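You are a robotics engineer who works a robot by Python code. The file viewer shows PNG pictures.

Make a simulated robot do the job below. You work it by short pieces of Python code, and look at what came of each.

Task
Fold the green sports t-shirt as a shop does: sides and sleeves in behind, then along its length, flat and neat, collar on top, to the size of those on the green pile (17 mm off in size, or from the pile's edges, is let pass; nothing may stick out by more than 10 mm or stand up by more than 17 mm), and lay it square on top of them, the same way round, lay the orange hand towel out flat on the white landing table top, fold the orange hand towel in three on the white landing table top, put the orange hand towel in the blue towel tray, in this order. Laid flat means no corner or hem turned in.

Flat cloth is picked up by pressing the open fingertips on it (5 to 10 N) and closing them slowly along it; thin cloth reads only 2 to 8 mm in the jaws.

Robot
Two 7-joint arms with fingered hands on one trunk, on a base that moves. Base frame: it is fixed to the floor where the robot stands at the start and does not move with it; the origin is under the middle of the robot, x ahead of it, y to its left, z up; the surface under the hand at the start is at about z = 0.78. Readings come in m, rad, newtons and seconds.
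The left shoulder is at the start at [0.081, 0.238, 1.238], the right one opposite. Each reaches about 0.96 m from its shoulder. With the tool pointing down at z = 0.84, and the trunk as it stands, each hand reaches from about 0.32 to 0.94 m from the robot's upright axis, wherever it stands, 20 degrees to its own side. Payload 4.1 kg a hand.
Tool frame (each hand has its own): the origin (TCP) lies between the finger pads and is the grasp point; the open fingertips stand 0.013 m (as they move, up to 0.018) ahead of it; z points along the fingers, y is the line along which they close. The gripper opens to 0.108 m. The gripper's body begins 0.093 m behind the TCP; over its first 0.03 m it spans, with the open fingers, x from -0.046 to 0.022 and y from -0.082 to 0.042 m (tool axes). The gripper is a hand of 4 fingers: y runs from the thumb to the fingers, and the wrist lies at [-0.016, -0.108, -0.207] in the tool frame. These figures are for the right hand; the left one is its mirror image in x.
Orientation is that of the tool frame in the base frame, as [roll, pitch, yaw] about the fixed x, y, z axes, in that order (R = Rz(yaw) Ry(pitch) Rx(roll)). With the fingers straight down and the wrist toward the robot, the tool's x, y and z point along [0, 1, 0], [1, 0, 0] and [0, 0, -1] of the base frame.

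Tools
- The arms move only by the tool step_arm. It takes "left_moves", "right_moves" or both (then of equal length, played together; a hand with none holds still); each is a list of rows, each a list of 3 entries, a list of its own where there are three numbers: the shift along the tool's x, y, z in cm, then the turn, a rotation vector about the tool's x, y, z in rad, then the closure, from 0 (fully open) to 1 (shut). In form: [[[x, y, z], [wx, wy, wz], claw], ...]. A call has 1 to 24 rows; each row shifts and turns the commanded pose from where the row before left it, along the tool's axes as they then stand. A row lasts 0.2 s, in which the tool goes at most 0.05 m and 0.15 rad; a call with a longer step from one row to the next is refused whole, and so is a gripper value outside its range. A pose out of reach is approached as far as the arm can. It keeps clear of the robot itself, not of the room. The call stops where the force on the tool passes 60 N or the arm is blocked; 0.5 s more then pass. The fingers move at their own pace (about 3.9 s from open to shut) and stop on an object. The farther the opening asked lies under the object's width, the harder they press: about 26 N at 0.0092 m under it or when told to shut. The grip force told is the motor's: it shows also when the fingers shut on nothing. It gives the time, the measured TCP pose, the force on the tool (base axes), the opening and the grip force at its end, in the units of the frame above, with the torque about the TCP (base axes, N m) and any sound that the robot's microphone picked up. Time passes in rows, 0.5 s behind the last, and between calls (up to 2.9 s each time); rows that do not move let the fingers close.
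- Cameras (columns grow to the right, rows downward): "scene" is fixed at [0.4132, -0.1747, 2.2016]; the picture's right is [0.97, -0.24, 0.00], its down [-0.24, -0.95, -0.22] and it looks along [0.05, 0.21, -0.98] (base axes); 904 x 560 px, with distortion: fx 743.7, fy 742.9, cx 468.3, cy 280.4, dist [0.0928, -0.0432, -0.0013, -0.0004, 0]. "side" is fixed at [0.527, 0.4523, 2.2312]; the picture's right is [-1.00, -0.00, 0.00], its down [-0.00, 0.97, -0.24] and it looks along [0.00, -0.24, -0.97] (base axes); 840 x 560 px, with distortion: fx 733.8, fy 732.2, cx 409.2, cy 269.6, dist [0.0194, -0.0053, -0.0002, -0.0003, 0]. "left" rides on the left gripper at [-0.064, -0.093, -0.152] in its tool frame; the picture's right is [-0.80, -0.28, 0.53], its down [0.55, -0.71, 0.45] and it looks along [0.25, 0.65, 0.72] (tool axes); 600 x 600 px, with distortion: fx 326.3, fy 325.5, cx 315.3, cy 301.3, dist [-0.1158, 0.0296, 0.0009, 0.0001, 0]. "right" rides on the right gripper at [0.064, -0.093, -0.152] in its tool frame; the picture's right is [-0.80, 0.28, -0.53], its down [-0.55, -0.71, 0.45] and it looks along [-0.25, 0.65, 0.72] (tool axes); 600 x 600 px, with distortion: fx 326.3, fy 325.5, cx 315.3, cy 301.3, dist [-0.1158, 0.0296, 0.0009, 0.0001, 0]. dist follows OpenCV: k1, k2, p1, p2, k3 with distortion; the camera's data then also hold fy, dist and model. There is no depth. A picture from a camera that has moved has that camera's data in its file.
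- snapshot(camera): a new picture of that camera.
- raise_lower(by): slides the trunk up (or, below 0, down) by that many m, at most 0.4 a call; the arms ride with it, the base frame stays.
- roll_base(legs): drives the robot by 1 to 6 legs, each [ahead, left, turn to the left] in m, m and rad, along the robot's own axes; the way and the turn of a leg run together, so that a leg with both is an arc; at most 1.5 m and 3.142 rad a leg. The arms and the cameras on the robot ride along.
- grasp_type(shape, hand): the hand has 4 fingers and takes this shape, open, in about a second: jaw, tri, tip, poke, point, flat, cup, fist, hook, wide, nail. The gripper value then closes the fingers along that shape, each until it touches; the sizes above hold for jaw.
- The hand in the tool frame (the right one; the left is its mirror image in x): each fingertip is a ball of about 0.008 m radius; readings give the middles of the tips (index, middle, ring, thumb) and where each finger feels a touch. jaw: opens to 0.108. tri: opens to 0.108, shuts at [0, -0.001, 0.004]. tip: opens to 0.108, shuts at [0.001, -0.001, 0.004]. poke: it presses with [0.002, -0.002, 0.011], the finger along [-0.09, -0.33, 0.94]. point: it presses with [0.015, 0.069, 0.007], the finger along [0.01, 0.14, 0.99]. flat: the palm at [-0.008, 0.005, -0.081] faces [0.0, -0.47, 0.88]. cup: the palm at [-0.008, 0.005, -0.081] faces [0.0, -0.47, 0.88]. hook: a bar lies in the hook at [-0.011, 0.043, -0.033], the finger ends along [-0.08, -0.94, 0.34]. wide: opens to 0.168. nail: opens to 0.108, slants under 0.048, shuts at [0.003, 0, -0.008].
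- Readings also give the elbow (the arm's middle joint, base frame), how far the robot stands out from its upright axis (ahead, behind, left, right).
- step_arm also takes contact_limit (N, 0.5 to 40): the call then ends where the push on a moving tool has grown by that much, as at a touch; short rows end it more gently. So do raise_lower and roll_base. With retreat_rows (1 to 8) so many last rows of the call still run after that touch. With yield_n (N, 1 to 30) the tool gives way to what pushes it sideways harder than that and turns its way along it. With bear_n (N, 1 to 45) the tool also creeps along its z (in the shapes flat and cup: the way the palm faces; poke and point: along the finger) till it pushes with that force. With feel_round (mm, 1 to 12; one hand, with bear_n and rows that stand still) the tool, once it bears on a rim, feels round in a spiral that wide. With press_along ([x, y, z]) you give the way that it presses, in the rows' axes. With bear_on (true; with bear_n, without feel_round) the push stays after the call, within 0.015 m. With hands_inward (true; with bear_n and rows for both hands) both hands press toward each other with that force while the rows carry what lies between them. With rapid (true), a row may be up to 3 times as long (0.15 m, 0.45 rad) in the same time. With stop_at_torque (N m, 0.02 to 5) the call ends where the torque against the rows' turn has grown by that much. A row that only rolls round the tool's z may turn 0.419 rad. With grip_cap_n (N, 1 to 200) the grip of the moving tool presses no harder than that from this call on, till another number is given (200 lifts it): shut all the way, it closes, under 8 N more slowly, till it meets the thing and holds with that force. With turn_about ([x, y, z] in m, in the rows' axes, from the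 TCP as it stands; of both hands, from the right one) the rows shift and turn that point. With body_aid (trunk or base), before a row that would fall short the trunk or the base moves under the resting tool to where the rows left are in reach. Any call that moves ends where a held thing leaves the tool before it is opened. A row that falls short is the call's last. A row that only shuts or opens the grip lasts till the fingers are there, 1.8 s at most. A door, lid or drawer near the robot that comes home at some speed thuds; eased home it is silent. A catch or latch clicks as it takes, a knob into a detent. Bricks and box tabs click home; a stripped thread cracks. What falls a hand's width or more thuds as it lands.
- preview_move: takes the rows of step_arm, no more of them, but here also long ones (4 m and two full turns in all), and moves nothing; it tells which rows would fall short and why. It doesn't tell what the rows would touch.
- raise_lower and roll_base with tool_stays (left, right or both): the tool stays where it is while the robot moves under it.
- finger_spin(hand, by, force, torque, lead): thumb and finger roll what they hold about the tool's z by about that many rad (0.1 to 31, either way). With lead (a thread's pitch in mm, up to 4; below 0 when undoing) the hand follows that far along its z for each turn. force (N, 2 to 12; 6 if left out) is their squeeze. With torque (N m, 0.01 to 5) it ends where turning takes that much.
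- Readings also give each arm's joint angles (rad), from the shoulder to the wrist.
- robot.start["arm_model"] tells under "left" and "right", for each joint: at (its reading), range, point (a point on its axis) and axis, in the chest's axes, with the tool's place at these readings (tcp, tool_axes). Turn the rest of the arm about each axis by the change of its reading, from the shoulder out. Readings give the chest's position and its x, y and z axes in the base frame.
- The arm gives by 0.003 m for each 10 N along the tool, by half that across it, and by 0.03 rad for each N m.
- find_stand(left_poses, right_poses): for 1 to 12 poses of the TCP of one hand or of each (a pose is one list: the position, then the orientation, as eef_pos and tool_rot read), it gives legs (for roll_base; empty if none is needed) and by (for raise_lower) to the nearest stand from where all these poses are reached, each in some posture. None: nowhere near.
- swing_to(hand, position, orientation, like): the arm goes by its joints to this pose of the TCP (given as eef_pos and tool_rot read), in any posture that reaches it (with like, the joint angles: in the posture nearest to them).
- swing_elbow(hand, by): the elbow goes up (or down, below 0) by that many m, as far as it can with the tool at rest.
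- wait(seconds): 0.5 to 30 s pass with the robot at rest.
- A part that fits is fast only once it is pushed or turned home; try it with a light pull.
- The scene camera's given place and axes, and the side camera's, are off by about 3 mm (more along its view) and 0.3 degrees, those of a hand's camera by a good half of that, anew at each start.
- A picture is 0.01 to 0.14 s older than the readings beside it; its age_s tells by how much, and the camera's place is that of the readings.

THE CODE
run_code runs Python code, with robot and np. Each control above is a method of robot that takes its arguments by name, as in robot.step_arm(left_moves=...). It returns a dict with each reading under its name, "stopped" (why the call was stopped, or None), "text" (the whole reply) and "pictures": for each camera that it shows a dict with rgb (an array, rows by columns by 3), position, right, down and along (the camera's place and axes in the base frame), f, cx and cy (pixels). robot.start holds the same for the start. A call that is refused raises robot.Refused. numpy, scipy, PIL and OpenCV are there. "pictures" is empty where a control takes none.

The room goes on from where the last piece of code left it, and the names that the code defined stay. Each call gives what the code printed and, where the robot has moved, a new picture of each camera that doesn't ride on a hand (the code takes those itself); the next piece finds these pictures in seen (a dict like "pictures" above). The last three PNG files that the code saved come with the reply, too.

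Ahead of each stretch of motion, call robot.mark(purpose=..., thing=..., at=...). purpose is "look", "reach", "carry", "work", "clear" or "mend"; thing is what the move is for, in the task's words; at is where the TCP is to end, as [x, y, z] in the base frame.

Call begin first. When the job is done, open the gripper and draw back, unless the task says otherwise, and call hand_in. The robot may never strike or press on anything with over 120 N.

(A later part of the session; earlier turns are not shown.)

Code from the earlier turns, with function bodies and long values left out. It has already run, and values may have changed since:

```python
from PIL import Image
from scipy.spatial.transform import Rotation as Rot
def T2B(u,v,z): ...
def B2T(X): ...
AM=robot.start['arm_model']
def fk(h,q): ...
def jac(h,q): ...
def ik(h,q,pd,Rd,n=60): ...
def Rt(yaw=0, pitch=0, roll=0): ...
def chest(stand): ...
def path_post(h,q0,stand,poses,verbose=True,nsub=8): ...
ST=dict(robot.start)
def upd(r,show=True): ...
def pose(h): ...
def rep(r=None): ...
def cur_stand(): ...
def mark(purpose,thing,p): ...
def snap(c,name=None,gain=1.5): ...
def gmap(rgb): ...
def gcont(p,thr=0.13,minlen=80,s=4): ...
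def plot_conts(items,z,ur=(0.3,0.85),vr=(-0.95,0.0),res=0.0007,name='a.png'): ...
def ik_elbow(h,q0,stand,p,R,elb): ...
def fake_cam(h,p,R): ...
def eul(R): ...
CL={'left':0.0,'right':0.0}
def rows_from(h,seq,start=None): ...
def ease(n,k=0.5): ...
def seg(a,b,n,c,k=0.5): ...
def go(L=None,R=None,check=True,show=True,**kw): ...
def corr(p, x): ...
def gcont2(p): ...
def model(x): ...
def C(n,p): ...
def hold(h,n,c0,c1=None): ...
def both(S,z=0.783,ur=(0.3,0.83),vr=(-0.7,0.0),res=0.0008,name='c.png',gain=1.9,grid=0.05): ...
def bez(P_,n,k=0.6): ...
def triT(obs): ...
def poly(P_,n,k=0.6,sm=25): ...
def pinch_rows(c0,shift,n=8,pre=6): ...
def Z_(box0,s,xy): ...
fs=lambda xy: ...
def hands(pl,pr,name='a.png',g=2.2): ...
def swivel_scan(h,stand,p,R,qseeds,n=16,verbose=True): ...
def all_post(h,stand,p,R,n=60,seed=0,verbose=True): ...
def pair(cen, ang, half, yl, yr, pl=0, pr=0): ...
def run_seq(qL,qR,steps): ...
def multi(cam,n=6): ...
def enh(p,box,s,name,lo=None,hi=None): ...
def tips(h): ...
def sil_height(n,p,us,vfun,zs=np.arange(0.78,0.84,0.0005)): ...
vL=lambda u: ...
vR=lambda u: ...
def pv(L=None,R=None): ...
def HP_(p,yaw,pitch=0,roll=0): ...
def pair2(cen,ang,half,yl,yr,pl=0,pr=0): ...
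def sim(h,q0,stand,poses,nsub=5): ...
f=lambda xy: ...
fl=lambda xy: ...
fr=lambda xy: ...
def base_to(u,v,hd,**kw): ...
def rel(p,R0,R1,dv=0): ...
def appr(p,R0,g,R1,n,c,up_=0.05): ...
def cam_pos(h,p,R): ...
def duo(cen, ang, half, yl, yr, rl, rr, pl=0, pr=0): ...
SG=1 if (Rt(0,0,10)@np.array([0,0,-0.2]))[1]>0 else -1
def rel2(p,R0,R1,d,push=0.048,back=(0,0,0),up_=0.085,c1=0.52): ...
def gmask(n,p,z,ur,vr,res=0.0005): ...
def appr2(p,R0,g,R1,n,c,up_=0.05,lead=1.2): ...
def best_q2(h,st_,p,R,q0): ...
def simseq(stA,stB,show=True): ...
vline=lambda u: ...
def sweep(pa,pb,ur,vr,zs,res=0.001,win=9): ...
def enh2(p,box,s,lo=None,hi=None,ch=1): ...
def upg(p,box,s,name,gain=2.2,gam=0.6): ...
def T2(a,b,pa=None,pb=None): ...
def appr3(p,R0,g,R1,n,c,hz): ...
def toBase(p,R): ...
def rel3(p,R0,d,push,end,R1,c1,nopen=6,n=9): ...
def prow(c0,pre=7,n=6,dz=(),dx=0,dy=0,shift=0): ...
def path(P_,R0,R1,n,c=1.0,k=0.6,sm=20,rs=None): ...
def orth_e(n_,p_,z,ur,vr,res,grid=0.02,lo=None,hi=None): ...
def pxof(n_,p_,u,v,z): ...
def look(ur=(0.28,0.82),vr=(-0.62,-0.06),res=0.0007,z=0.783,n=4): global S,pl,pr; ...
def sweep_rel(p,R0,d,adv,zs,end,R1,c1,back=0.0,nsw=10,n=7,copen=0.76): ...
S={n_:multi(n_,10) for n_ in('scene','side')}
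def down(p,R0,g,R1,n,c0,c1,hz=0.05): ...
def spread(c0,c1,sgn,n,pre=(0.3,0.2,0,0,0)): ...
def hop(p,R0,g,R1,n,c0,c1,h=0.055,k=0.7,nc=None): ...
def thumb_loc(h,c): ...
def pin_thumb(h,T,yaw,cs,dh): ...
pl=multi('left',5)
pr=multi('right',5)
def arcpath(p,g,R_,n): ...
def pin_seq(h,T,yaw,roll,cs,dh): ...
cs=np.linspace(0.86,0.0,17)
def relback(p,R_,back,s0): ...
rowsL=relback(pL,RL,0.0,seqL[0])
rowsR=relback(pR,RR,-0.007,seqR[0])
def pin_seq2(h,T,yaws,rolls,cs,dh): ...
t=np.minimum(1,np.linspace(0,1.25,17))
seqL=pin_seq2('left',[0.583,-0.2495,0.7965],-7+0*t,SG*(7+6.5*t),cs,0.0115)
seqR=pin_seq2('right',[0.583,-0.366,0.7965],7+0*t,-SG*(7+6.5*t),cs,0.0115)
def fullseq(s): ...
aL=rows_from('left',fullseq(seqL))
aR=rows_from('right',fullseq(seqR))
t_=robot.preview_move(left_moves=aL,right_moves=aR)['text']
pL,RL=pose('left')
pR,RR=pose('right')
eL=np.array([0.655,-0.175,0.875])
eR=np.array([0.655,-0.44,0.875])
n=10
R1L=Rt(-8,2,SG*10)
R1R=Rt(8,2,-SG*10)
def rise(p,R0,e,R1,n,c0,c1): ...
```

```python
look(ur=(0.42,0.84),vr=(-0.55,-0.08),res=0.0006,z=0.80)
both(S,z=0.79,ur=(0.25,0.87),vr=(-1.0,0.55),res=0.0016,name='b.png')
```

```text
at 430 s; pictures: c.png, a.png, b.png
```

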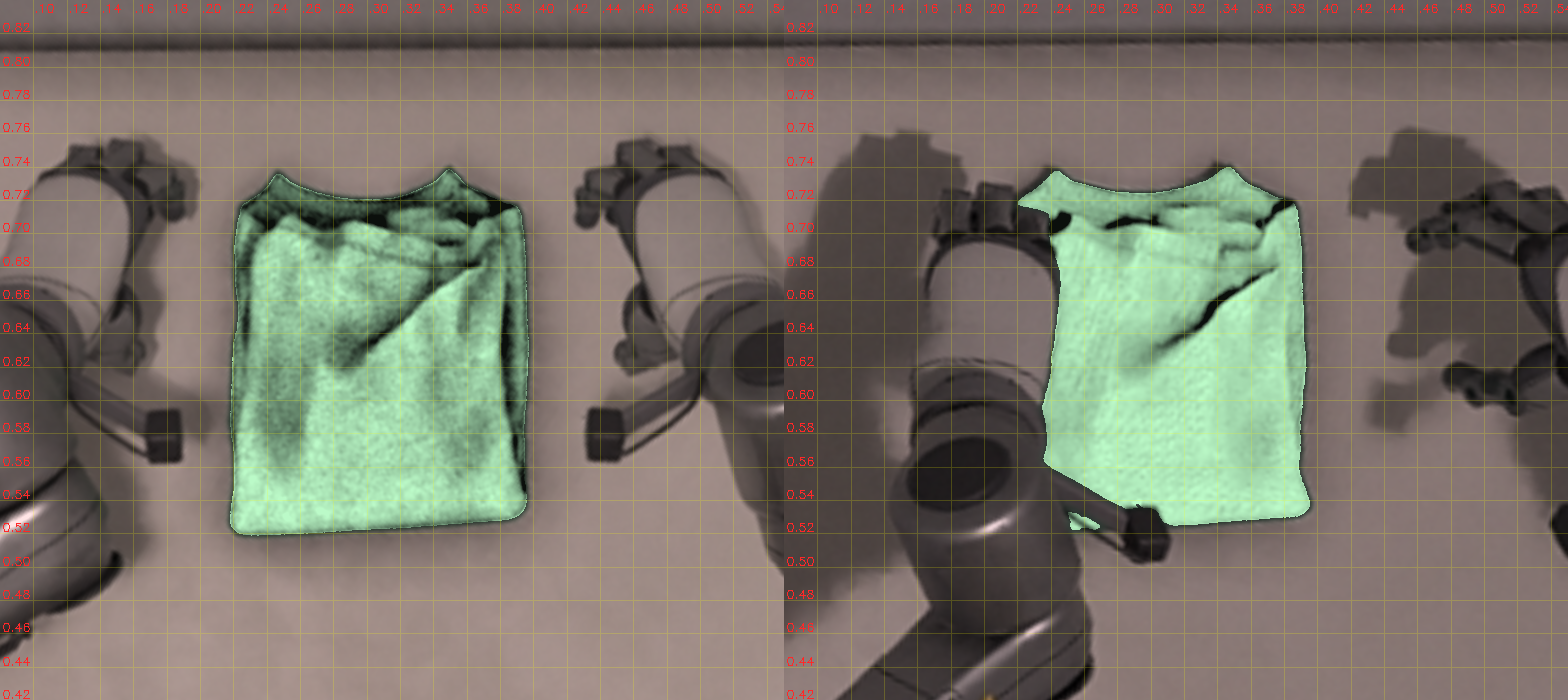

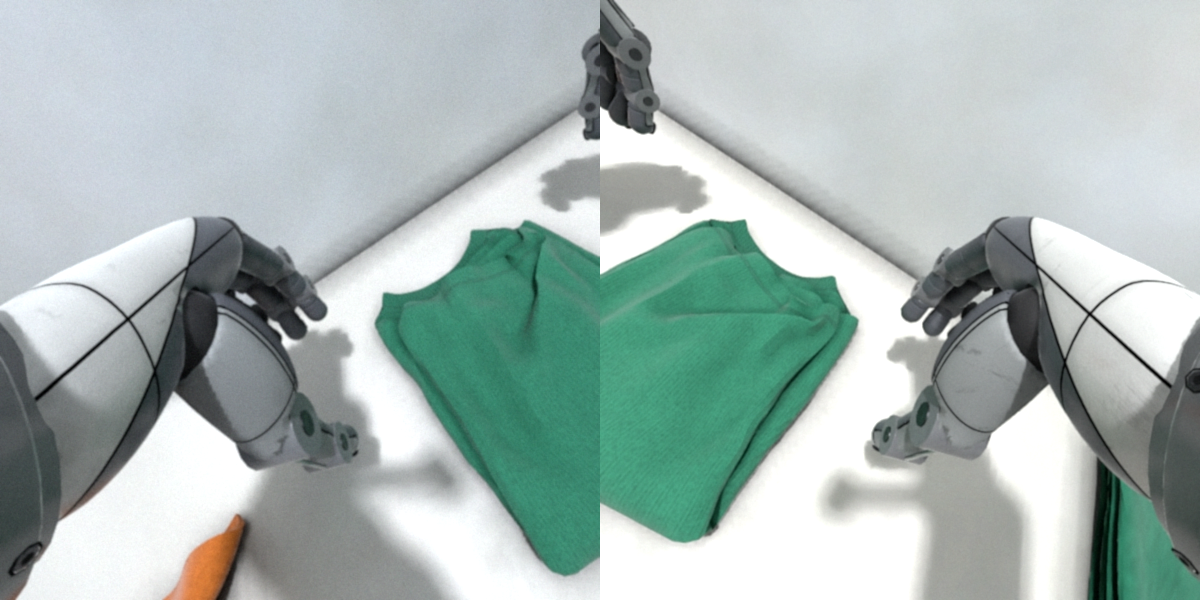

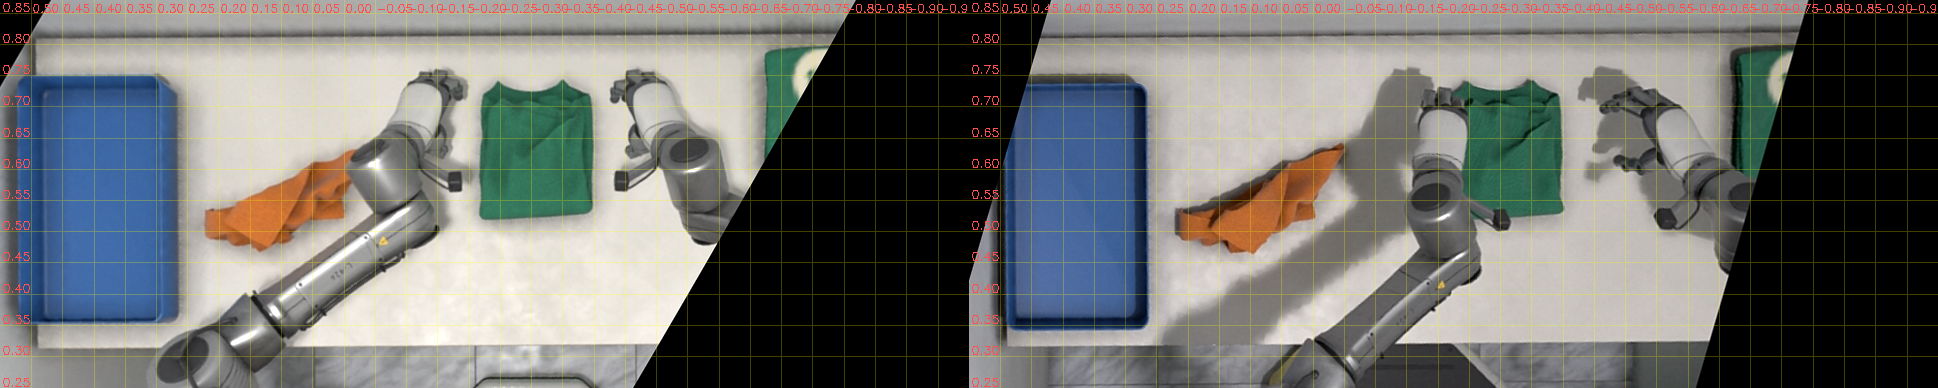

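```python
qL0=np.array(ST['left_joint angles']); qR0=np.array(ST['right_joint angles']); st0=cur_stand(); print(st0)
HALF=0.059; OR=(-7,4,13,6)
def gap(d): return np.linalg.norm(cam_pos('left',*d[0])-cam_pos('right',*d[1]))
d0=duo((0.677,-0.3075,0.80),0,HALF,*OR,0.5,0.5); print('gap',gap(d0))
d1=duo((0.55,-0.3075,1.04),0,HALF,*OR,0.5,0.5)
qL,qR=run_seq(qL0,qR0,[(st0,*d0),(st0,*d1)])
st1=(0.104,-0.323,-25,st0[3])
for (u,z,pt) in [(0.68,1.04,10),(0.78,1.0,22),(0.74,0.95,18),(0.68,0.89,10),(0.62,0.845,0),(0.58,0.845,0)]:
    d=duo((u,vline(u),z),2,HALF,*OR,pt,pt); print(u,z,pt,'gap %.3f'%gap(d))
    qL,qR=run_seq(qL,qR,[(st1,*d)])
print(AM['right']['range'])
upg(pl,(300,180,600,420),4,'a.png',gain=2.4,gam=0.8); upg(pr,(0,180,300,420),4,'b.png',gain=2.2,gam=0.8)
Image.fromarray(np.hstack([orth_e(n_,S[n_],0.795,(0.62,0.76),(-0.42,-0.20),0.0003,grid=0.01) for n_ in('scene','side')])).save('c.png')
```

```text
(np.float64(-0.03511647935457568), np.float64(-0.30821316142848226), np.float64(-0.15611127974537575), 1.3846)
gap 0.06066643911890256
left [ 0.677 -0.248  0.8  ] err 0.0000 q [ 0.67  0.34 -1.08  1.09  0.35 -0.63  1.07] elb [0.3 0.  1.1] wr [ 0.58 -0.17  1.  ]
right [ 0.677 -0.366  0.8  ] err 0.0000 q [ 1.04  0.41 -1.87  1.1   0.33 -0.57  1.88] elb [ 0.38 -0.62  1.2 ] wr [ 0.57 -0.41  1.  ]
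left [ 0.55  -0.248  1.04 ] err 0.0000 q [ 0.65  0.65 -0.96  2.12  0.4  -1.37  1.27] elb [0.29 0.12 1.15] wr [ 0.45 -0.17  1.24]
right [ 0.55  -0.366  1.04 ] err 0.0000 q [ 1.36  0.82 -1.81  2.13  0.45 -1.13  1.98] elb [ 0.4  -0.73  1.37] wr [ 0.44 -0.41  1.24]
0.68 1.04 10 gap 0.065
left [ 0.678 -0.698  1.04 ] err 0.0000 q [ 0.87  0.12 -1.08  1.51 -0.01 -1.57  1.68] elb [ 0.54 -0.29  1.14] wr [ 0.54 -0.62  1.22]
right [ 0.682 -0.816  1.04 ] err 0.0000 q [ 1.34  1.03 -1.91  1.59  0.39 -0.12  1.45] elb [ 0.25 -0.92  1.39] wr [ 0.54 -0.87  1.22]
0.78 1.0 22 gap 0.071
left [ 0.778 -0.695  1.   ] err 0.0000 q [ 0.9   0.16 -1.17  1.2  -0.17 -1.25  1.79] elb [ 0.56 -0.29  1.15] wr [ 0.61 -0.62  1.14]
right [ 0.782 -0.813  1.   ] err 0.0000 q [ 1.06  0.76 -1.53  1.16  0.25  0.    1.33] elb [ 0.29 -0.88  1.27] wr [ 0.61 -0.87  1.15]
0.74 0.95 18 gap 0.069
left [ 0.738 -0.696  0.95 ] err 0.0000 q [ 0.83  0.12 -1.2   1.18 -0.18 -1.25  1.83] elb [ 0.53 -0.29  1.13] wr [ 0.58 -0.62  1.1 ]
right [ 0.742 -0.814  0.95 ] err 0.0000 q [ 0.99  0.78 -1.54  1.2   0.23 -0.02  1.32] elb [ 0.27 -0.88  1.25] wr [ 0.58 -0.87  1.11]
0.68 0.89 10 gap 0.065
left [ 0.678 -0.698  0.89 ] err 0.0001 q [ 0.76  0.06 -1.22  1.16 -0.13 -1.25  1.85] elb [ 0.5  -0.29  1.11] wr [ 0.54 -0.62  1.07]
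right [ 0.682 -0.816  0.89 ] err 0.0001 q [ 0.98  0.82 -1.67  1.26  0.25 -0.05  1.34] elb [ 0.26 -0.89  1.25] wr [ 0.54 -0.87  1.07]
0.62 0.845 0 gap 0.060
left [ 0.618 -0.701  0.845] err 0.0001 q [ 0.69  0.   -1.22  1.15 -0.03 -1.24  1.83] elb [ 0.48 -0.3   1.09] wr [ 0.52 -0.63  1.04]
right [ 0.622 -0.818  0.845] err 0.0000 q [ 1.05  0.84 -1.9   1.32  0.34 -0.07  1.39] elb [ 0.26 -0.9   1.27] wr [ 0.52 -0.87  1.05]
0.58 0.845 0 gap 0.060
left [ 0.578 -0.702  0.845] err 0.0000 q [ 0.65 -0.02 -1.25  1.21 -0.08 -1.31  1.86] elb [ 0.46 -0.3   1.08] wr [ 0.48 -0.63  1.04]
right [ 0.582 -0.82   0.845] err 0.0001 q [ 0.98  0.93 -1.82  1.44  0.26 -0.12  1.38] elb [ 0.22 -0.92  1.27] wr [ 0.48 -0.87  1.05]
[[-1.15192, 2.96706], [-0.40143, 2.56563], [-2.56563, 2.56563], [0.03491, 2.51327], [-2.86234, 2.86234], [-2.00713, 2.00713], [-3.00197, 3.00197]]
at 430 s; pictures: a.png, b.png, c.png
```

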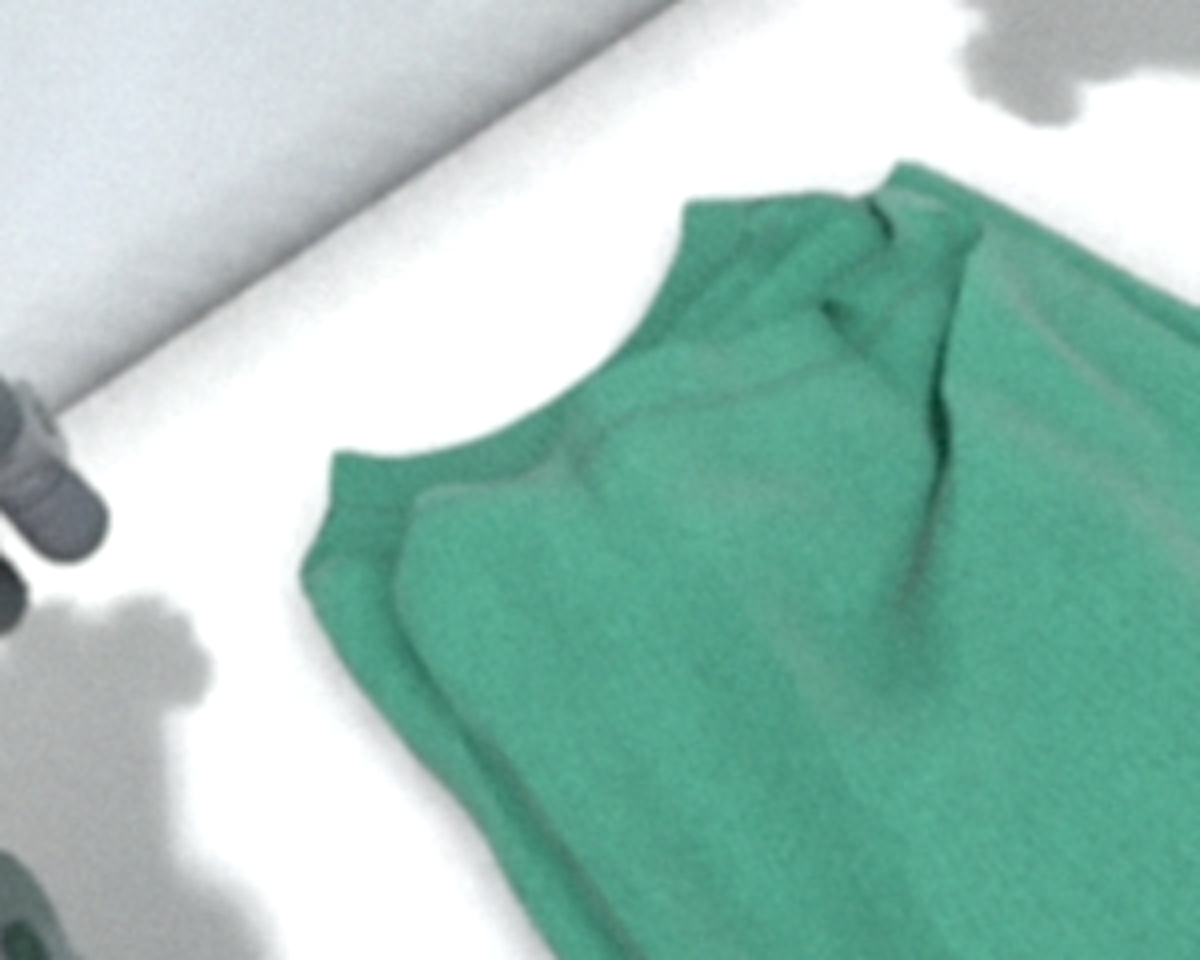

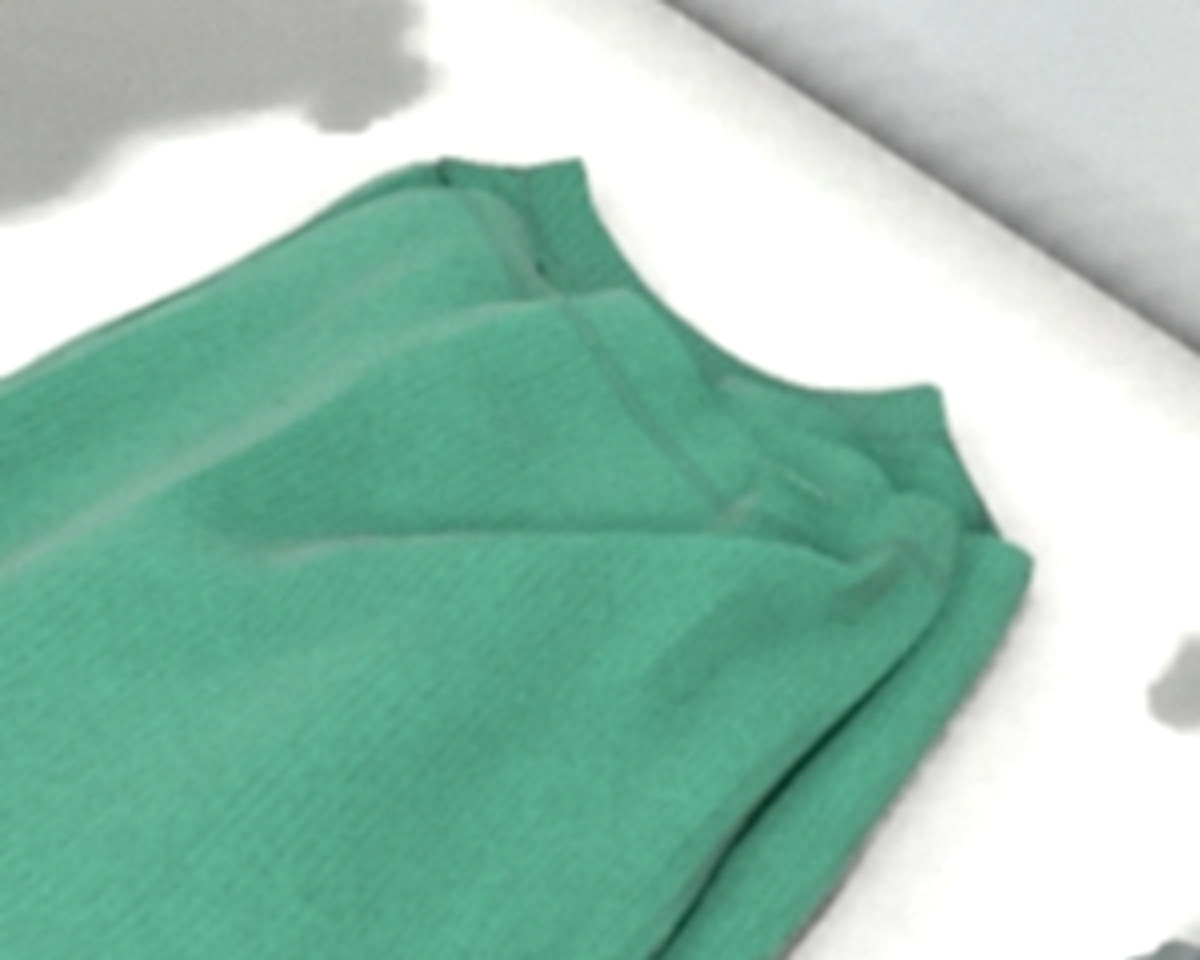

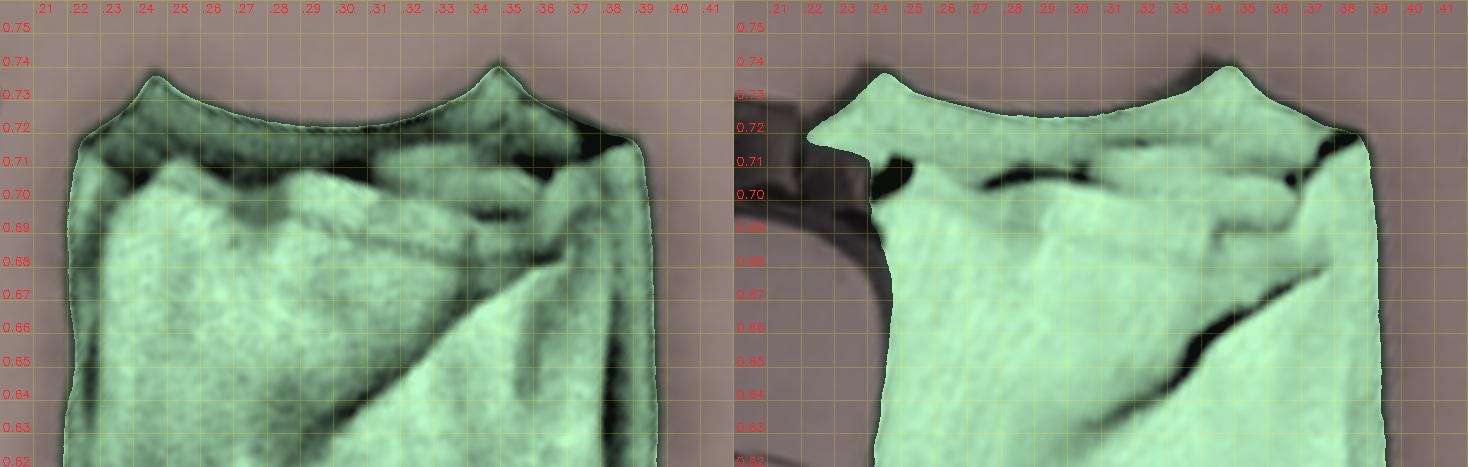

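```python
rep()
for u,z,pt in [(0.68,1.04,10),(0.78,1.0,22),(0.59,0.845,0)]:
    d=duo((u,vline(u),z),2,HALF,*OR,pt,pt); print(u,z,pt)
    all_post('right',st1,*d[1],n=40)
print('table'); all_post('right',st0,*d0[1],n=40); all_post('right',st0,*d1[1],n=40)
```

```text
left p [ 0.6546 -0.175   0.8751] yaw -8.1 z [ 0.02 -0.18 -0.98] F [-1.5 -3.1 -0.8] w 0.0651 gf 0.0 elb [0.28 0.1  1.13] q [ 0.63  0.59 -1.04  1.48  0.35 -0.79  1.07]
right p [ 0.655  -0.4404  0.8742] yaw 8.1 z [ 0.01  0.18 -0.98] F [ 0.8 -0.4 -1.1] w 0.0648 gf 0.0 elb [ 0.36 -0.72  1.26] q [ 1.07  0.74 -1.81  1.45  0.18 -0.52  1.9 ]
t 430.3 base [-0.035 -0.308] hd -0.2 chest z 1.3846 out [0.77, 0.29, 0.49, 0.5]
0.68 1.04 10
   [ 0.57  0.48 -0.29  1.64  0.79 -1.19 -0.01] elb [ 0.23 -0.81  1.11] margin 0.82
   [ 0.73  0.84 -0.79  1.68  0.96 -0.81  0.33] elb [ 0.2  -0.9   1.21] margin 0.84
   [ 0.92  0.98 -1.16  1.68  0.97 -0.57  0.55] elb [ 0.21 -0.92  1.28] margin 0.83
   [ 1.1   1.03 -1.46  1.68  0.89 -0.39  0.77] elb [ 0.23 -0.93  1.33] margin 0.83
   [ 1.31  1.04 -1.85  1.62  0.52 -0.16  1.3 ] elb [ 0.25 -0.93  1.38] margin 0.72
   [ 1.38  1.02 -1.98  1.5  -0.03 -0.03  1.91] elb [ 0.26 -0.92  1.4 ] margin 0.59
   [ 1.76  0.77 -2.44  1.31 -2.09 -0.23 -1.87] elb [ 0.35 -0.84  1.49] margin 0.12
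   [ 0.65 -0.01  0.62  1.41 -2.74  1.52  2.29] elb [ 0.31 -0.67  1.09] margin 0.12
   [ 0.58  0.36  0.1   1.34 -2.33  1.27  2.64] elb [ 0.25 -0.78  1.1 ] margin 0.36
   [ 0.7   0.76 -0.53  1.3  -1.9   0.88  2.9 ] elb [ 0.21 -0.88  1.19] margin 0.10
   [ 1.37  1.01 -1.96  1.44 -0.33  0.03  2.2 ] elb [ 0.26 -0.92  1.4 ] margin 0.60
   [ 1.76  0.8  -2.36  1.62  2.52  0.2  -0.26] elb [ 0.34 -0.85  1.5 ] margin 0.20
0.78 1.0 22
   [ 0.67  0.28 -0.2   1.25  0.8  -0.87 -0.32] elb [ 0.29 -0.75  1.11] margin 0.68
   [ 0.79  0.61 -0.8   1.29  0.99 -0.5   0.09] elb [ 0.27 -0.84  1.18] margin 1.01
   [ 0.89  0.7  -1.08  1.29  0.97 -0.33  0.33] elb [ 0.27 -0.87  1.22] margin 1.10
   [ 1.02  0.76 -1.39  1.26  0.74 -0.13  0.77] elb [ 0.29 -0.88  1.26] margin 1.16
   [ 1.06  0.76 -1.53  1.16  0.26 -0.    1.32] elb [ 0.29 -0.88  1.27] margin 1.04
   [ 1.42  0.69 -1.94  0.97 -2.55 -0.18 -1.72] elb [ 0.36 -0.85  1.37] margin 0.31
   [ 1.49  0.64 -2.19  0.91 -2.12 -0.31 -1.96] elb [ 0.38 -0.83  1.38] margin 0.38
   [ 0.71  0.11  0.42  0.93 -2.39  0.99  2.16] elb [ 0.32 -0.71  1.11] margin 0.47
   [ 0.7   0.27  0.07  0.9  -2.13  0.85  2.29] elb [ 0.3  -0.76  1.12] margin 0.67
   [ 0.75  0.49 -0.44  0.87 -1.71  0.62  2.4 ] elb [ 0.28 -0.81  1.16] margin 0.60
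   [ 0.98  0.72 -1.3   0.95 -0.72  0.22  2.14] elb [ 0.29 -0.87  1.24] margin 0.86
   [ 1.03  0.74 -1.45  1.02 -0.35  0.12  1.88] elb [ 0.29 -0.87  1.26] margin 0.99
   [ 1.05  0.75 -1.51  1.08 -0.09  0.07  1.65] elb [ 0.29 -0.88  1.26] margin 1.04
   [ 1.38  0.74 -1.82  1.21  2.64  0.06 -0.73] elb [ 0.35 -0.86  1.36] margin 0.22
   [ 1.48  0.68 -2.11  1.28  2.21  0.26 -0.12] elb [ 0.37 -0.84  1.39] margin 0.46
0.59 0.845 0
   [ 0.34  0.37 -0.27  1.47  0.7  -1.09 -0.24] elb [ 0.17 -0.75  1.05] margin 0.78
   [ 0.74  0.89 -1.34  1.51  0.84 -0.42  0.55] elb [ 0.19 -0.9   1.21] margin 1.00
   [ 0.92  0.92 -1.68  1.47  0.6  -0.22  0.98] elb [ 0.22 -0.91  1.25] margin 0.88
   [ 1.    0.91 -1.86  1.4   0.23 -0.1   1.45] elb [ 0.23 -0.91  1.27] margin 0.71
   [ 1.02  0.9  -1.9   1.32 -0.1  -0.03  1.8 ] elb [ 0.24 -0.91  1.27] margin 0.67
   [ 1.34  0.75 -2.17  1.24 -2.66 -0.05 -1.59] elb [ 0.33 -0.87  1.35] margin 0.20
   [ 1.38  0.7  -2.34  1.16 -2.17 -0.18 -1.98] elb [ 0.35 -0.86  1.35] margin 0.23
   [ 0.39  0.06  0.5   1.23 -2.67  1.28  2.18] elb [ 0.22 -0.67  1.04] margin 0.20
   [ 0.37  0.42 -0.09  1.16 -2.25  1.02  2.51] elb [ 0.17 -0.77  1.07] margin 0.49
   [ 0.49  0.69 -0.61  1.13 -1.89  0.74  2.7 ] elb [ 0.17 -0.85  1.13] margin 0.30
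   [ 1.01  0.9  -1.87  1.25 -0.46  0.05  2.15] elb [ 0.24 -0.91  1.27] margin 0.70
   [ 1.41  0.7  -2.33  1.46  2.55  0.22 -0.42] elb [ 0.35 -0.86  1.36] margin 0.24
table
   [ 0.5  -0.08 -0.31  0.99 -0.09 -0.82  0.49] elb [ 0.25 -0.49  1.06] margin 0.32
   [ 0.56  0.13 -0.71  1.03  0.08 -0.81  0.82] elb [ 0.27 -0.55  1.07] margin 0.53
   [ 0.82  0.37 -1.42  1.09  0.29 -0.69  1.44] elb [ 0.34 -0.62  1.14] margin 0.78
   [ 1.    0.41 -1.79  1.1   0.33 -0.59  1.8 ] elb [ 0.38 -0.62  1.19] margin 0.78
   [ 1.15  0.38 -2.1   1.09  0.31 -0.5   2.13] elb [ 0.4  -0.6   1.23] margin 0.47
   [ 0.7   0.29 -0.71  0.93 -2.74  0.74 -2.51] elb [ 0.32 -0.6   1.11] margin 0.12
   [ 0.92  0.38 -1.23  0.89 -2.52  0.62 -2.15] elb [ 0.37 -0.62  1.18] margin 0.34
   [ 1.18  0.35 -1.82  0.86 -2.3   0.45 -1.74] elb [ 0.41 -0.58  1.24] margin 0.56
   [ 1.41  0.13 -2.48  0.83 -2.2   0.24 -1.13] elb [ 0.43 -0.49  1.29] margin 0.08
   [ 0.61  0.49 -0.88  2.08  0.27 -1.59  1.14] elb [ 0.29 -0.68  1.11] margin 0.42
   [ 0.96  0.76 -1.33  2.12  0.43 -1.37  1.6 ] elb [ 0.35 -0.74  1.24] margin 0.39
   [ 1.25  0.82 -1.68  2.13  0.46 -1.2   1.88] elb [ 0.39 -0.73  1.34] margin 0.38
   [ 1.74  0.7  -2.29  2.11  0.36 -0.88  2.43] elb [ 0.42 -0.65  1.48] margin 0.27
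   [ 0.61  0.47 -0.52  1.94 -2.73  1.58 -2.35] elb [ 0.29 -0.68  1.12] margin 0.13
   [ 0.92  0.72 -0.96  1.91 -2.52  1.38 -1.95] elb [ 0.35 -0.73  1.24] margin 0.35
   [ 1.13  0.79 -1.22  1.9  -2.44  1.25 -1.75] elb [ 0.38 -0.73  1.3 ] margin 0.42
   [ 1.35  0.8  -1.5   1.9  -2.38  1.12 -1.55] elb [ 0.4  -0.72  1.37] margin 0.48
   [ 1.89  0.57 -2.19  1.88 -2.38  0.74 -0.93] elb [ 0.42 -0.58  1.53] margin 0.38
at 430 s; pictures: none, as the robot has not moved
```

```python
HALF=0.055
gL,gR=duo((0.674,-0.3065,0.807),0,HALF,*OR,1.0,1.0); print('gap',gap((gL,gR)))
c0=0.43
pL,RL=pose('left'); pR,RR=pose('right')
mark('reach','green sports t-shirt',gR[0])
sL=down(pL,RL,gL[0],gL[1],11,0.4,c0,hz=0.05); sR=down(pR,RR,gR[0],gR[1],11,0.4,c0,hz=0.05)
print('min gap',min(np.linalg.norm(cam_pos('left',a[0],a[1])-cam_pos('right',b[0],b[1])) for a,b in zip(sL,sR)))
print(np.round([a[0] for a in sL],3))
r=go(L=sL,R=sR)
print(np.round(tips('left'),4)); print(np.round(tips('right'),4))
look(ur=(0.46,0.82),vr=(-0.50,-0.12),res=0.0006,z=0.80)
```

```text
gap 0.052959180228289
min gap 0.052959180228289
[[ 0.656 -0.18   0.875]
 [ 0.658 -0.188  0.875]
 [ 0.661 -0.198  0.873]
 [ 0.664 -0.211  0.87 ]
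 [ 0.667 -0.224  0.864]
 [ 0.67  -0.236  0.855]
 [ 0.672 -0.244  0.843]
 [ 0.673 -0.249  0.831]
 [ 0.674 -0.251  0.82 ]
 [ 0.674 -0.251  0.812]
 [ 0.674 -0.252  0.807]]
left p [ 0.6736 -0.2517  0.8065] yaw -6.8 z [-0.02 -0.22 -0.98] F [-1.  -1.   0.1] w 0.063 gf 0.0 elb [0.3  0.   1.11] q [ 0.67  0.33 -1.05  1.1   0.33 -0.65  1.07]
right p [ 0.6736 -0.3613  0.8071] yaw 4.0 z [ 0.01  0.11 -0.99] F [ 1.3 -1.1 -1. ] w 0.063 gf 0.0 elb [ 0.38 -0.62  1.21] q [ 1.05  0.42 -1.86  1.13  0.3  -0.59  1.9 ]
t 433.0 base [-0.035 -0.308] hd -0.2 chest z 1.3849 out [0.79, 0.29, 0.39, 0.4]
{"left joints allow a turn about the tool's z of": [0.524, -0.524], "right joints allow a turn about the tool's z of": [0.698, -1.047]}
[[ 0.7117 -0.2644  0.8053]
 [ 0.7139 -0.2471  0.8008]
 [ 0.7149 -0.23    0.801 ]
 [ 0.6345 -0.2441  0.8025]]
[[ 0.712  -0.3492  0.8033]
 [ 0.7137 -0.3677  0.8017]
 [ 0.7152 -0.385   0.8044]
 [ 0.6351 -0.3686  0.8028]]
at 433 s; pictures: scene, side, c.png, a.png
```

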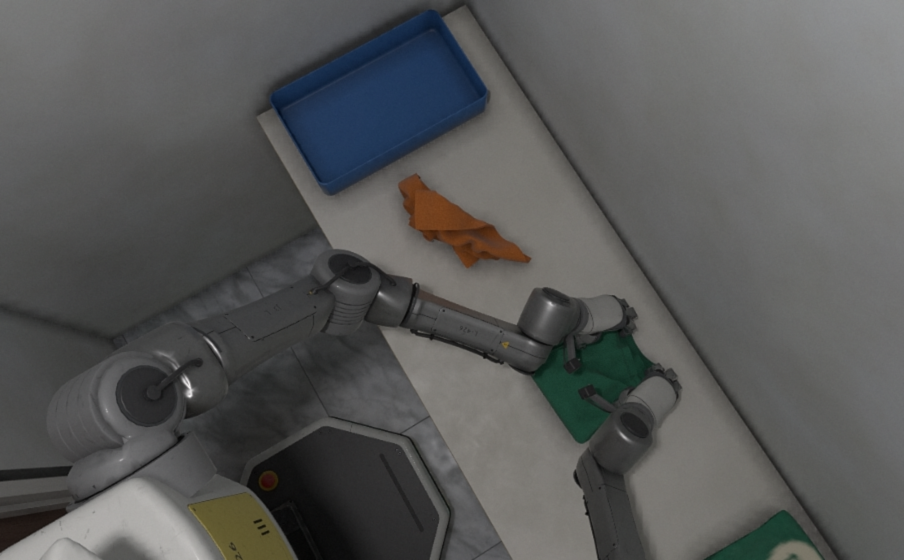

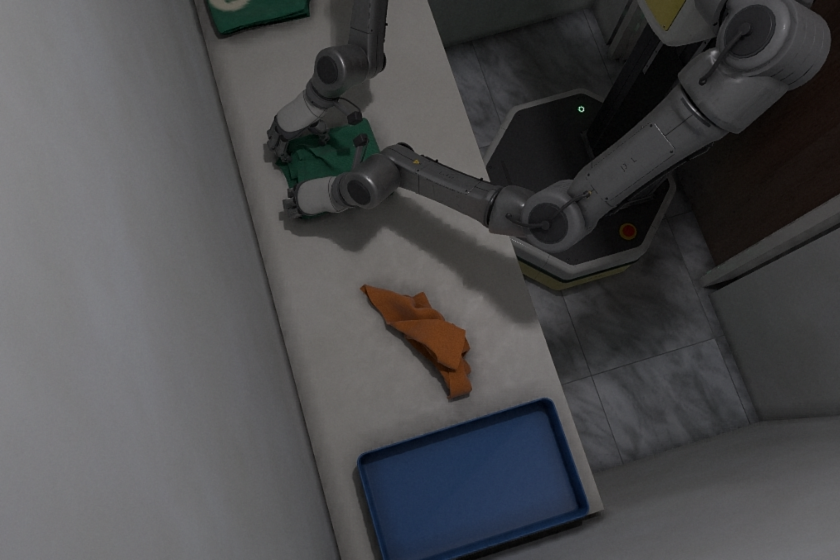

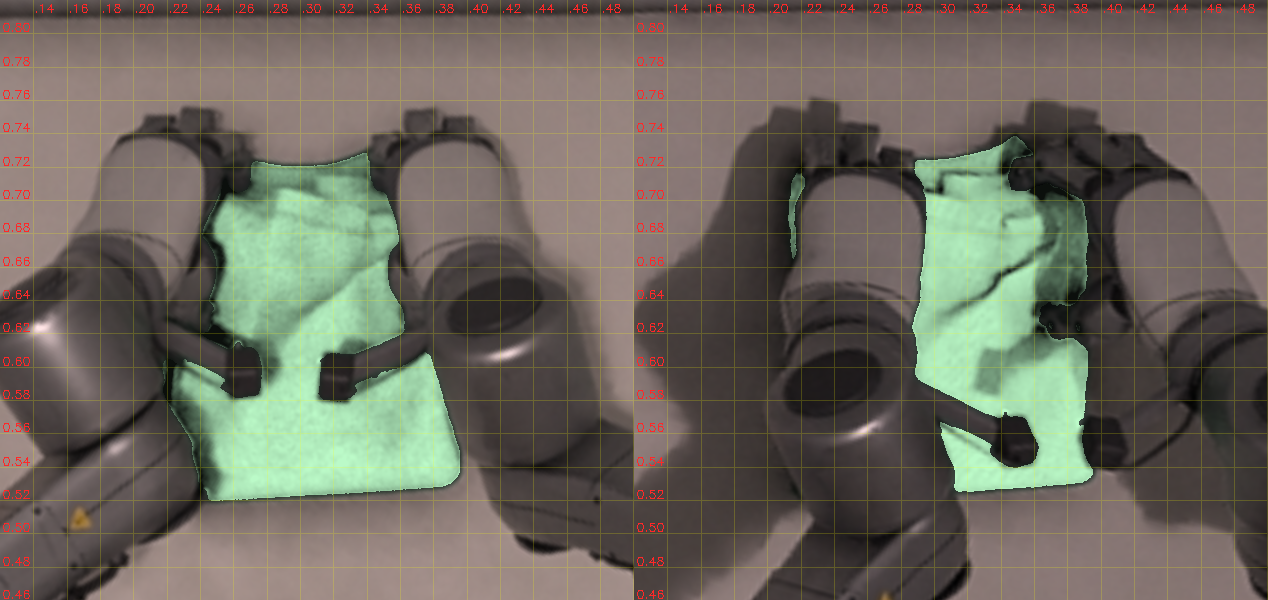

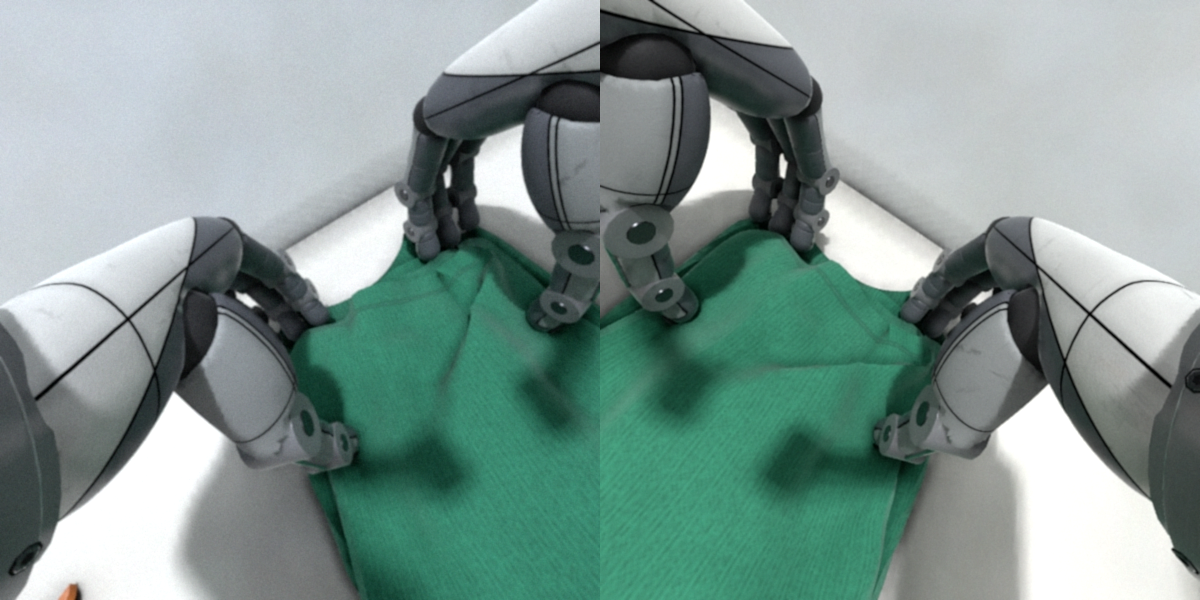

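```python
mark('work','green sports t-shirt',(0.674,-0.3615,0.797))
rows=prow(c0,pre=7,n=8,dz=(0.4,0.3,0.1))
r=upd(robot.step_arm(left_moves=rows,right_moves=rows,bear_n=7.5))
print(r['text'][-900:])
print(np.round(tips('left'),4)); print(np.round(tips('right'),4))
look(ur=(0.46,0.82),vr=(-0.50,-0.12),res=0.0006,z=0.80)
```

```text
left p [ 0.6737 -0.2554  0.797 ] yaw -7.0 z [-0.01 -0.22 -0.97] F [-3.1 -2.   8.6] w 0.0088 gf 25.6 elb [ 0.29 -0.01  1.1 ] q [ 0.67  0.3  -1.05  1.04  0.32 -0.61  1.06]
right p [ 0.6739 -0.3597  0.7968] yaw 4.0 z [ 0.01  0.11 -0.99] F [ 1.4 -0.7  7.8] w 0.0157 gf 26.4 elb [ 0.37 -0.61  1.2 ] q [ 1.02  0.39 -1.85  1.06  0.29 -0.56  1.89]
t 440.1 base [-0.035 -0.308] hd -0.2 chest z 1.385 out [0.77, 0.29, 0.38, 0.39]
{'left_mean force': [-0.99, -1.89, 7.63], 'right_mean force': [1.91, -0.52, 7.1], "left joints allow a turn about the tool's z of": [0.524, -0.524], "right joints allow a turn about the tool's z of": [0.698, -1.047]}
bow: [0.285, 0.075, 1.103]
right_eef_pos: [0.7486, -0.1522, 0.7968]
right_tool_rot: [3.12, -0.108, 1.933]
right_wrist_force: [1.6, -0.3, 7.8]
right_mean force: [1.91, -0.52, 7.1]
right_ft_torque: [-0.11, 0.04, 0.13]
right_gripper_width: 0.0157
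right_grip_force: 26.4
right_shape: jaw
right_fingertips: [[0.0091, 0.0155, 0.0037], [-0.0101, 0.0156, 0.0038], [-0.0273, 0.0135, 0.0009], [0.0011, -0.0075, 0.0]]
right_joint angles: [1.021, 0.389, -1.847, 1.065, 0.293, -0.562, 1.887]
right_elbow: [0.532, -0.476, 1.198]
left joints allow a turn about the tool's z of: [0.524, -0.524]
right joints allow a turn about the tool's z of: [0.698, -1.047]
trunk travel left (down, up): [-0.892, 0.048]
robot x, y, heading: [0.0544, -0.3054, 0.287]
stands out: [0.77, 0.29, 0.38, 0.39]
chest position: [0.0549, -0.3037, 1.385]
chest axes: [[0.9585, 0.2852, -0.0025], [-0.2852, 0.9585, 0.0], [0.0024, 0.0007, 1.0]]
[[ 0.6838 -0.2647  0.795 ]
 [ 0.6864 -0.2489  0.7917]
 [ 0.6856 -0.2297  0.7891]
 [ 0.6634 -0.255   0.796 ]]
[[ 0.6888 -0.3492  0.7944]
 [ 0.6903 -0.3682  0.7923]
 [ 0.6894 -0.3857  0.7933]
 [ 0.6664 -0.3592  0.7968]]
at 441 s; pictures: scene, side, c.png, a.png
```

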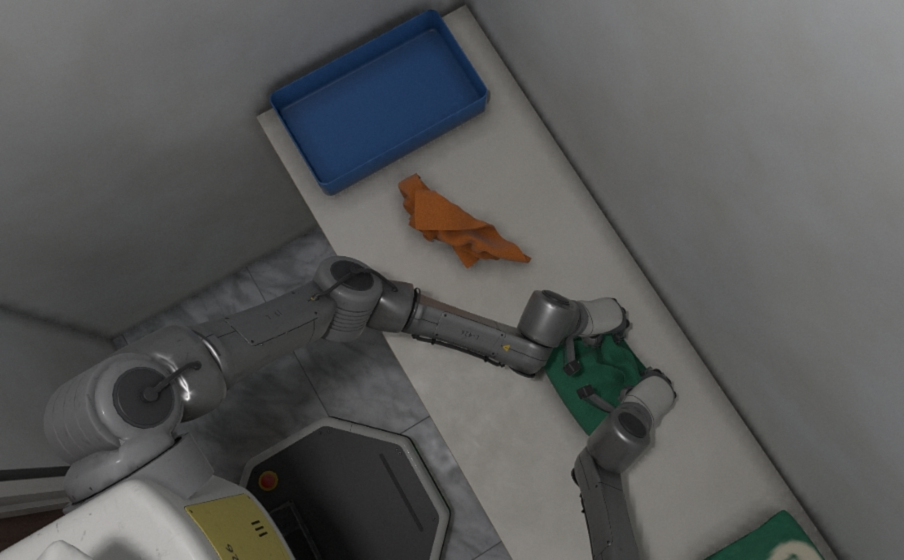

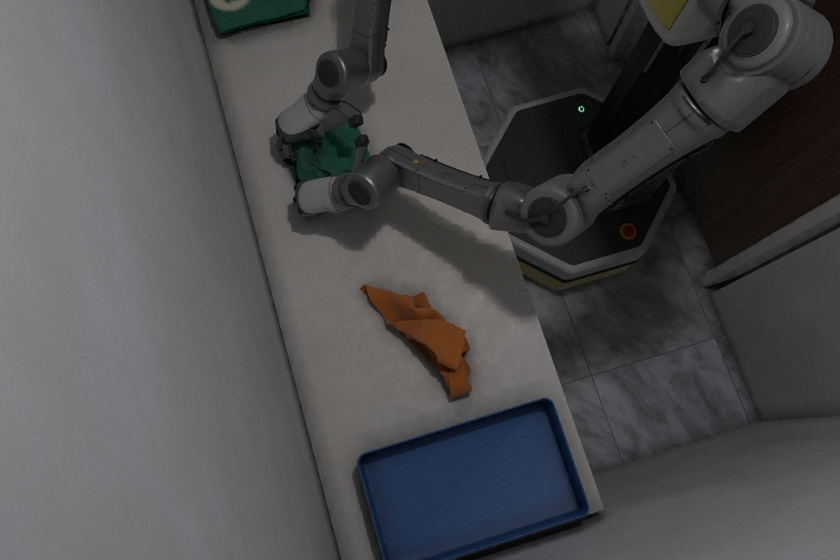

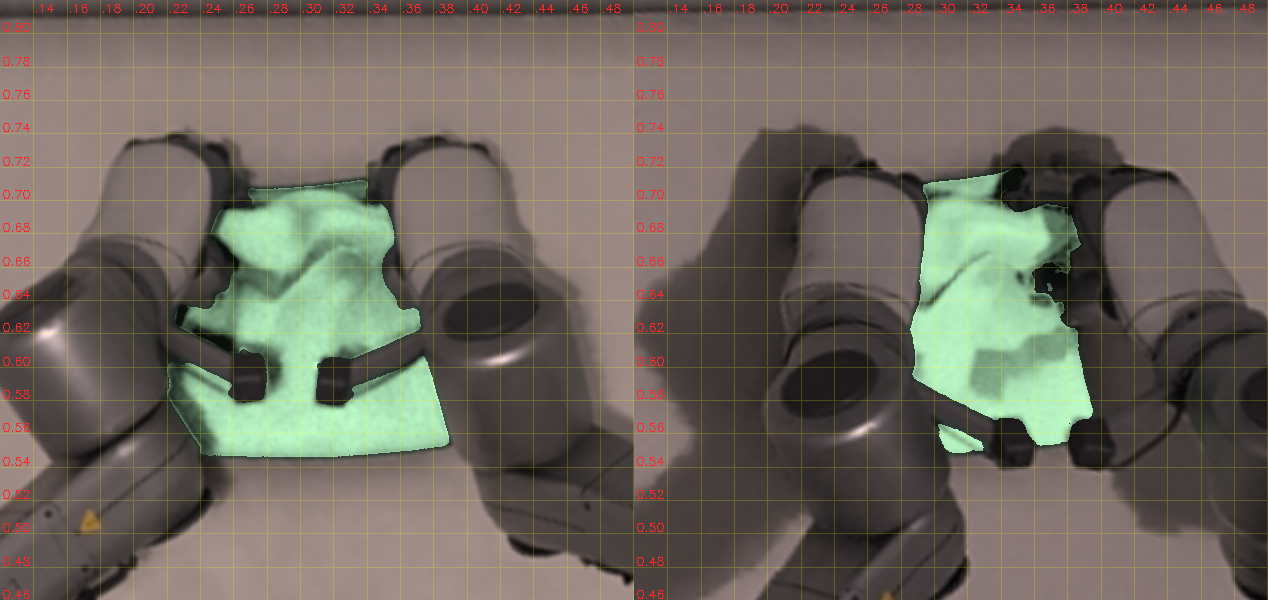

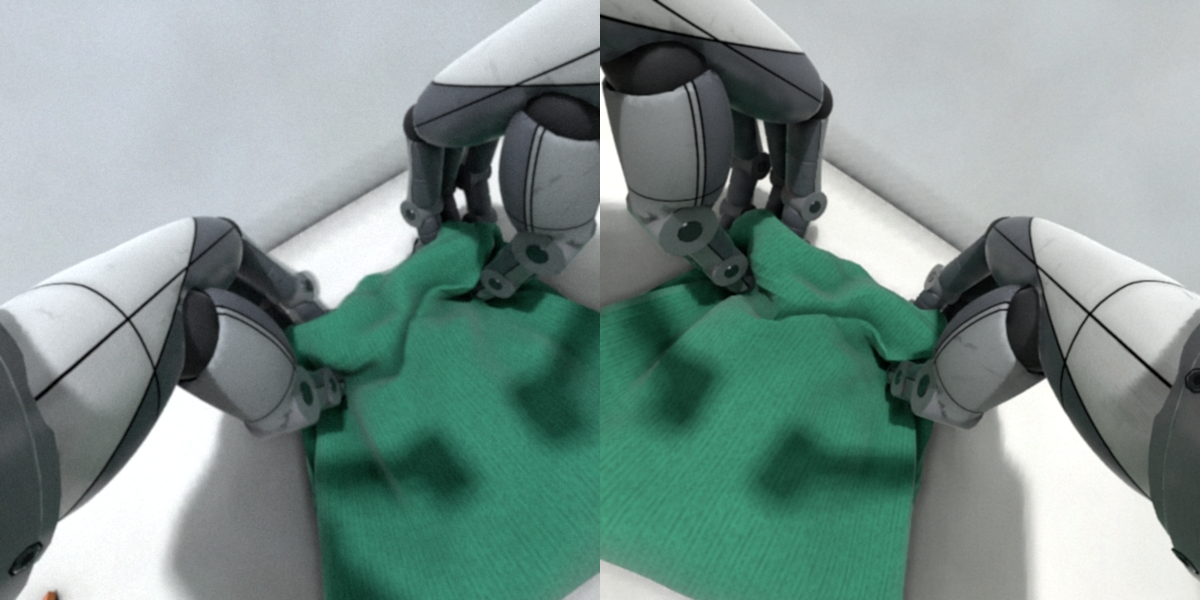

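```python
HALF=0.054; VC=-0.3075
def D(u,z,pt,vc=None,ang=0,half=None,o=None): return duo((u,VC if vc is None else vc,z),ang,HALF if half is None else half,*(OR if o is None else o),pt,pt)
pL,RL=pose('left'); pR,RR=pose('right')
eL,eR=D(0.655,0.875,1)
mark('carry','green sports t-shirt',eR[0])
sL=path([pL,pL+[0,0,0.03],eL[0]],RL,eL[1],9,1.0,0.5); sR=path([pR,pR+[0,0,0.03],eR[0]],RR,eR[1],9,1.0,0.5)
r=go(L=sL,R=sR)
look(ur=(0.46,0.82),vr=(-0.50,-0.12),res=0.0006,z=0.83)
```

```text
left p [ 0.6552 -0.2532  0.87  ] yaw -6.9 z [-0.01 -0.22 -0.97] F [-2.1 -2.8  0.2] w 0.0 gf 26.1 elb [0.29 0.04 1.11] q [ 0.64  0.42 -1.01  1.4   0.32 -0.85  1.09]
right p [ 0.656  -0.3619  0.8711] yaw 4.0 z [ 0.01  0.1  -0.99] F [ 0.1  0.3 -1.9] w 0.0123 gf 26.5 elb [ 0.39 -0.65  1.25] q [ 1.13  0.55 -1.83  1.42  0.34 -0.75  1.88]
t 443.5 base [-0.035 -0.308] hd -0.2 chest z 1.3849 out [0.75, 0.29, 0.43, 0.43]
{"left joints allow a turn about the tool's z of": [0.698, -0.524], "right joints allow a turn about the tool's z of": [0.698, -1.571]}
at 444 s; pictures: scene, side, c.png, a.png
```

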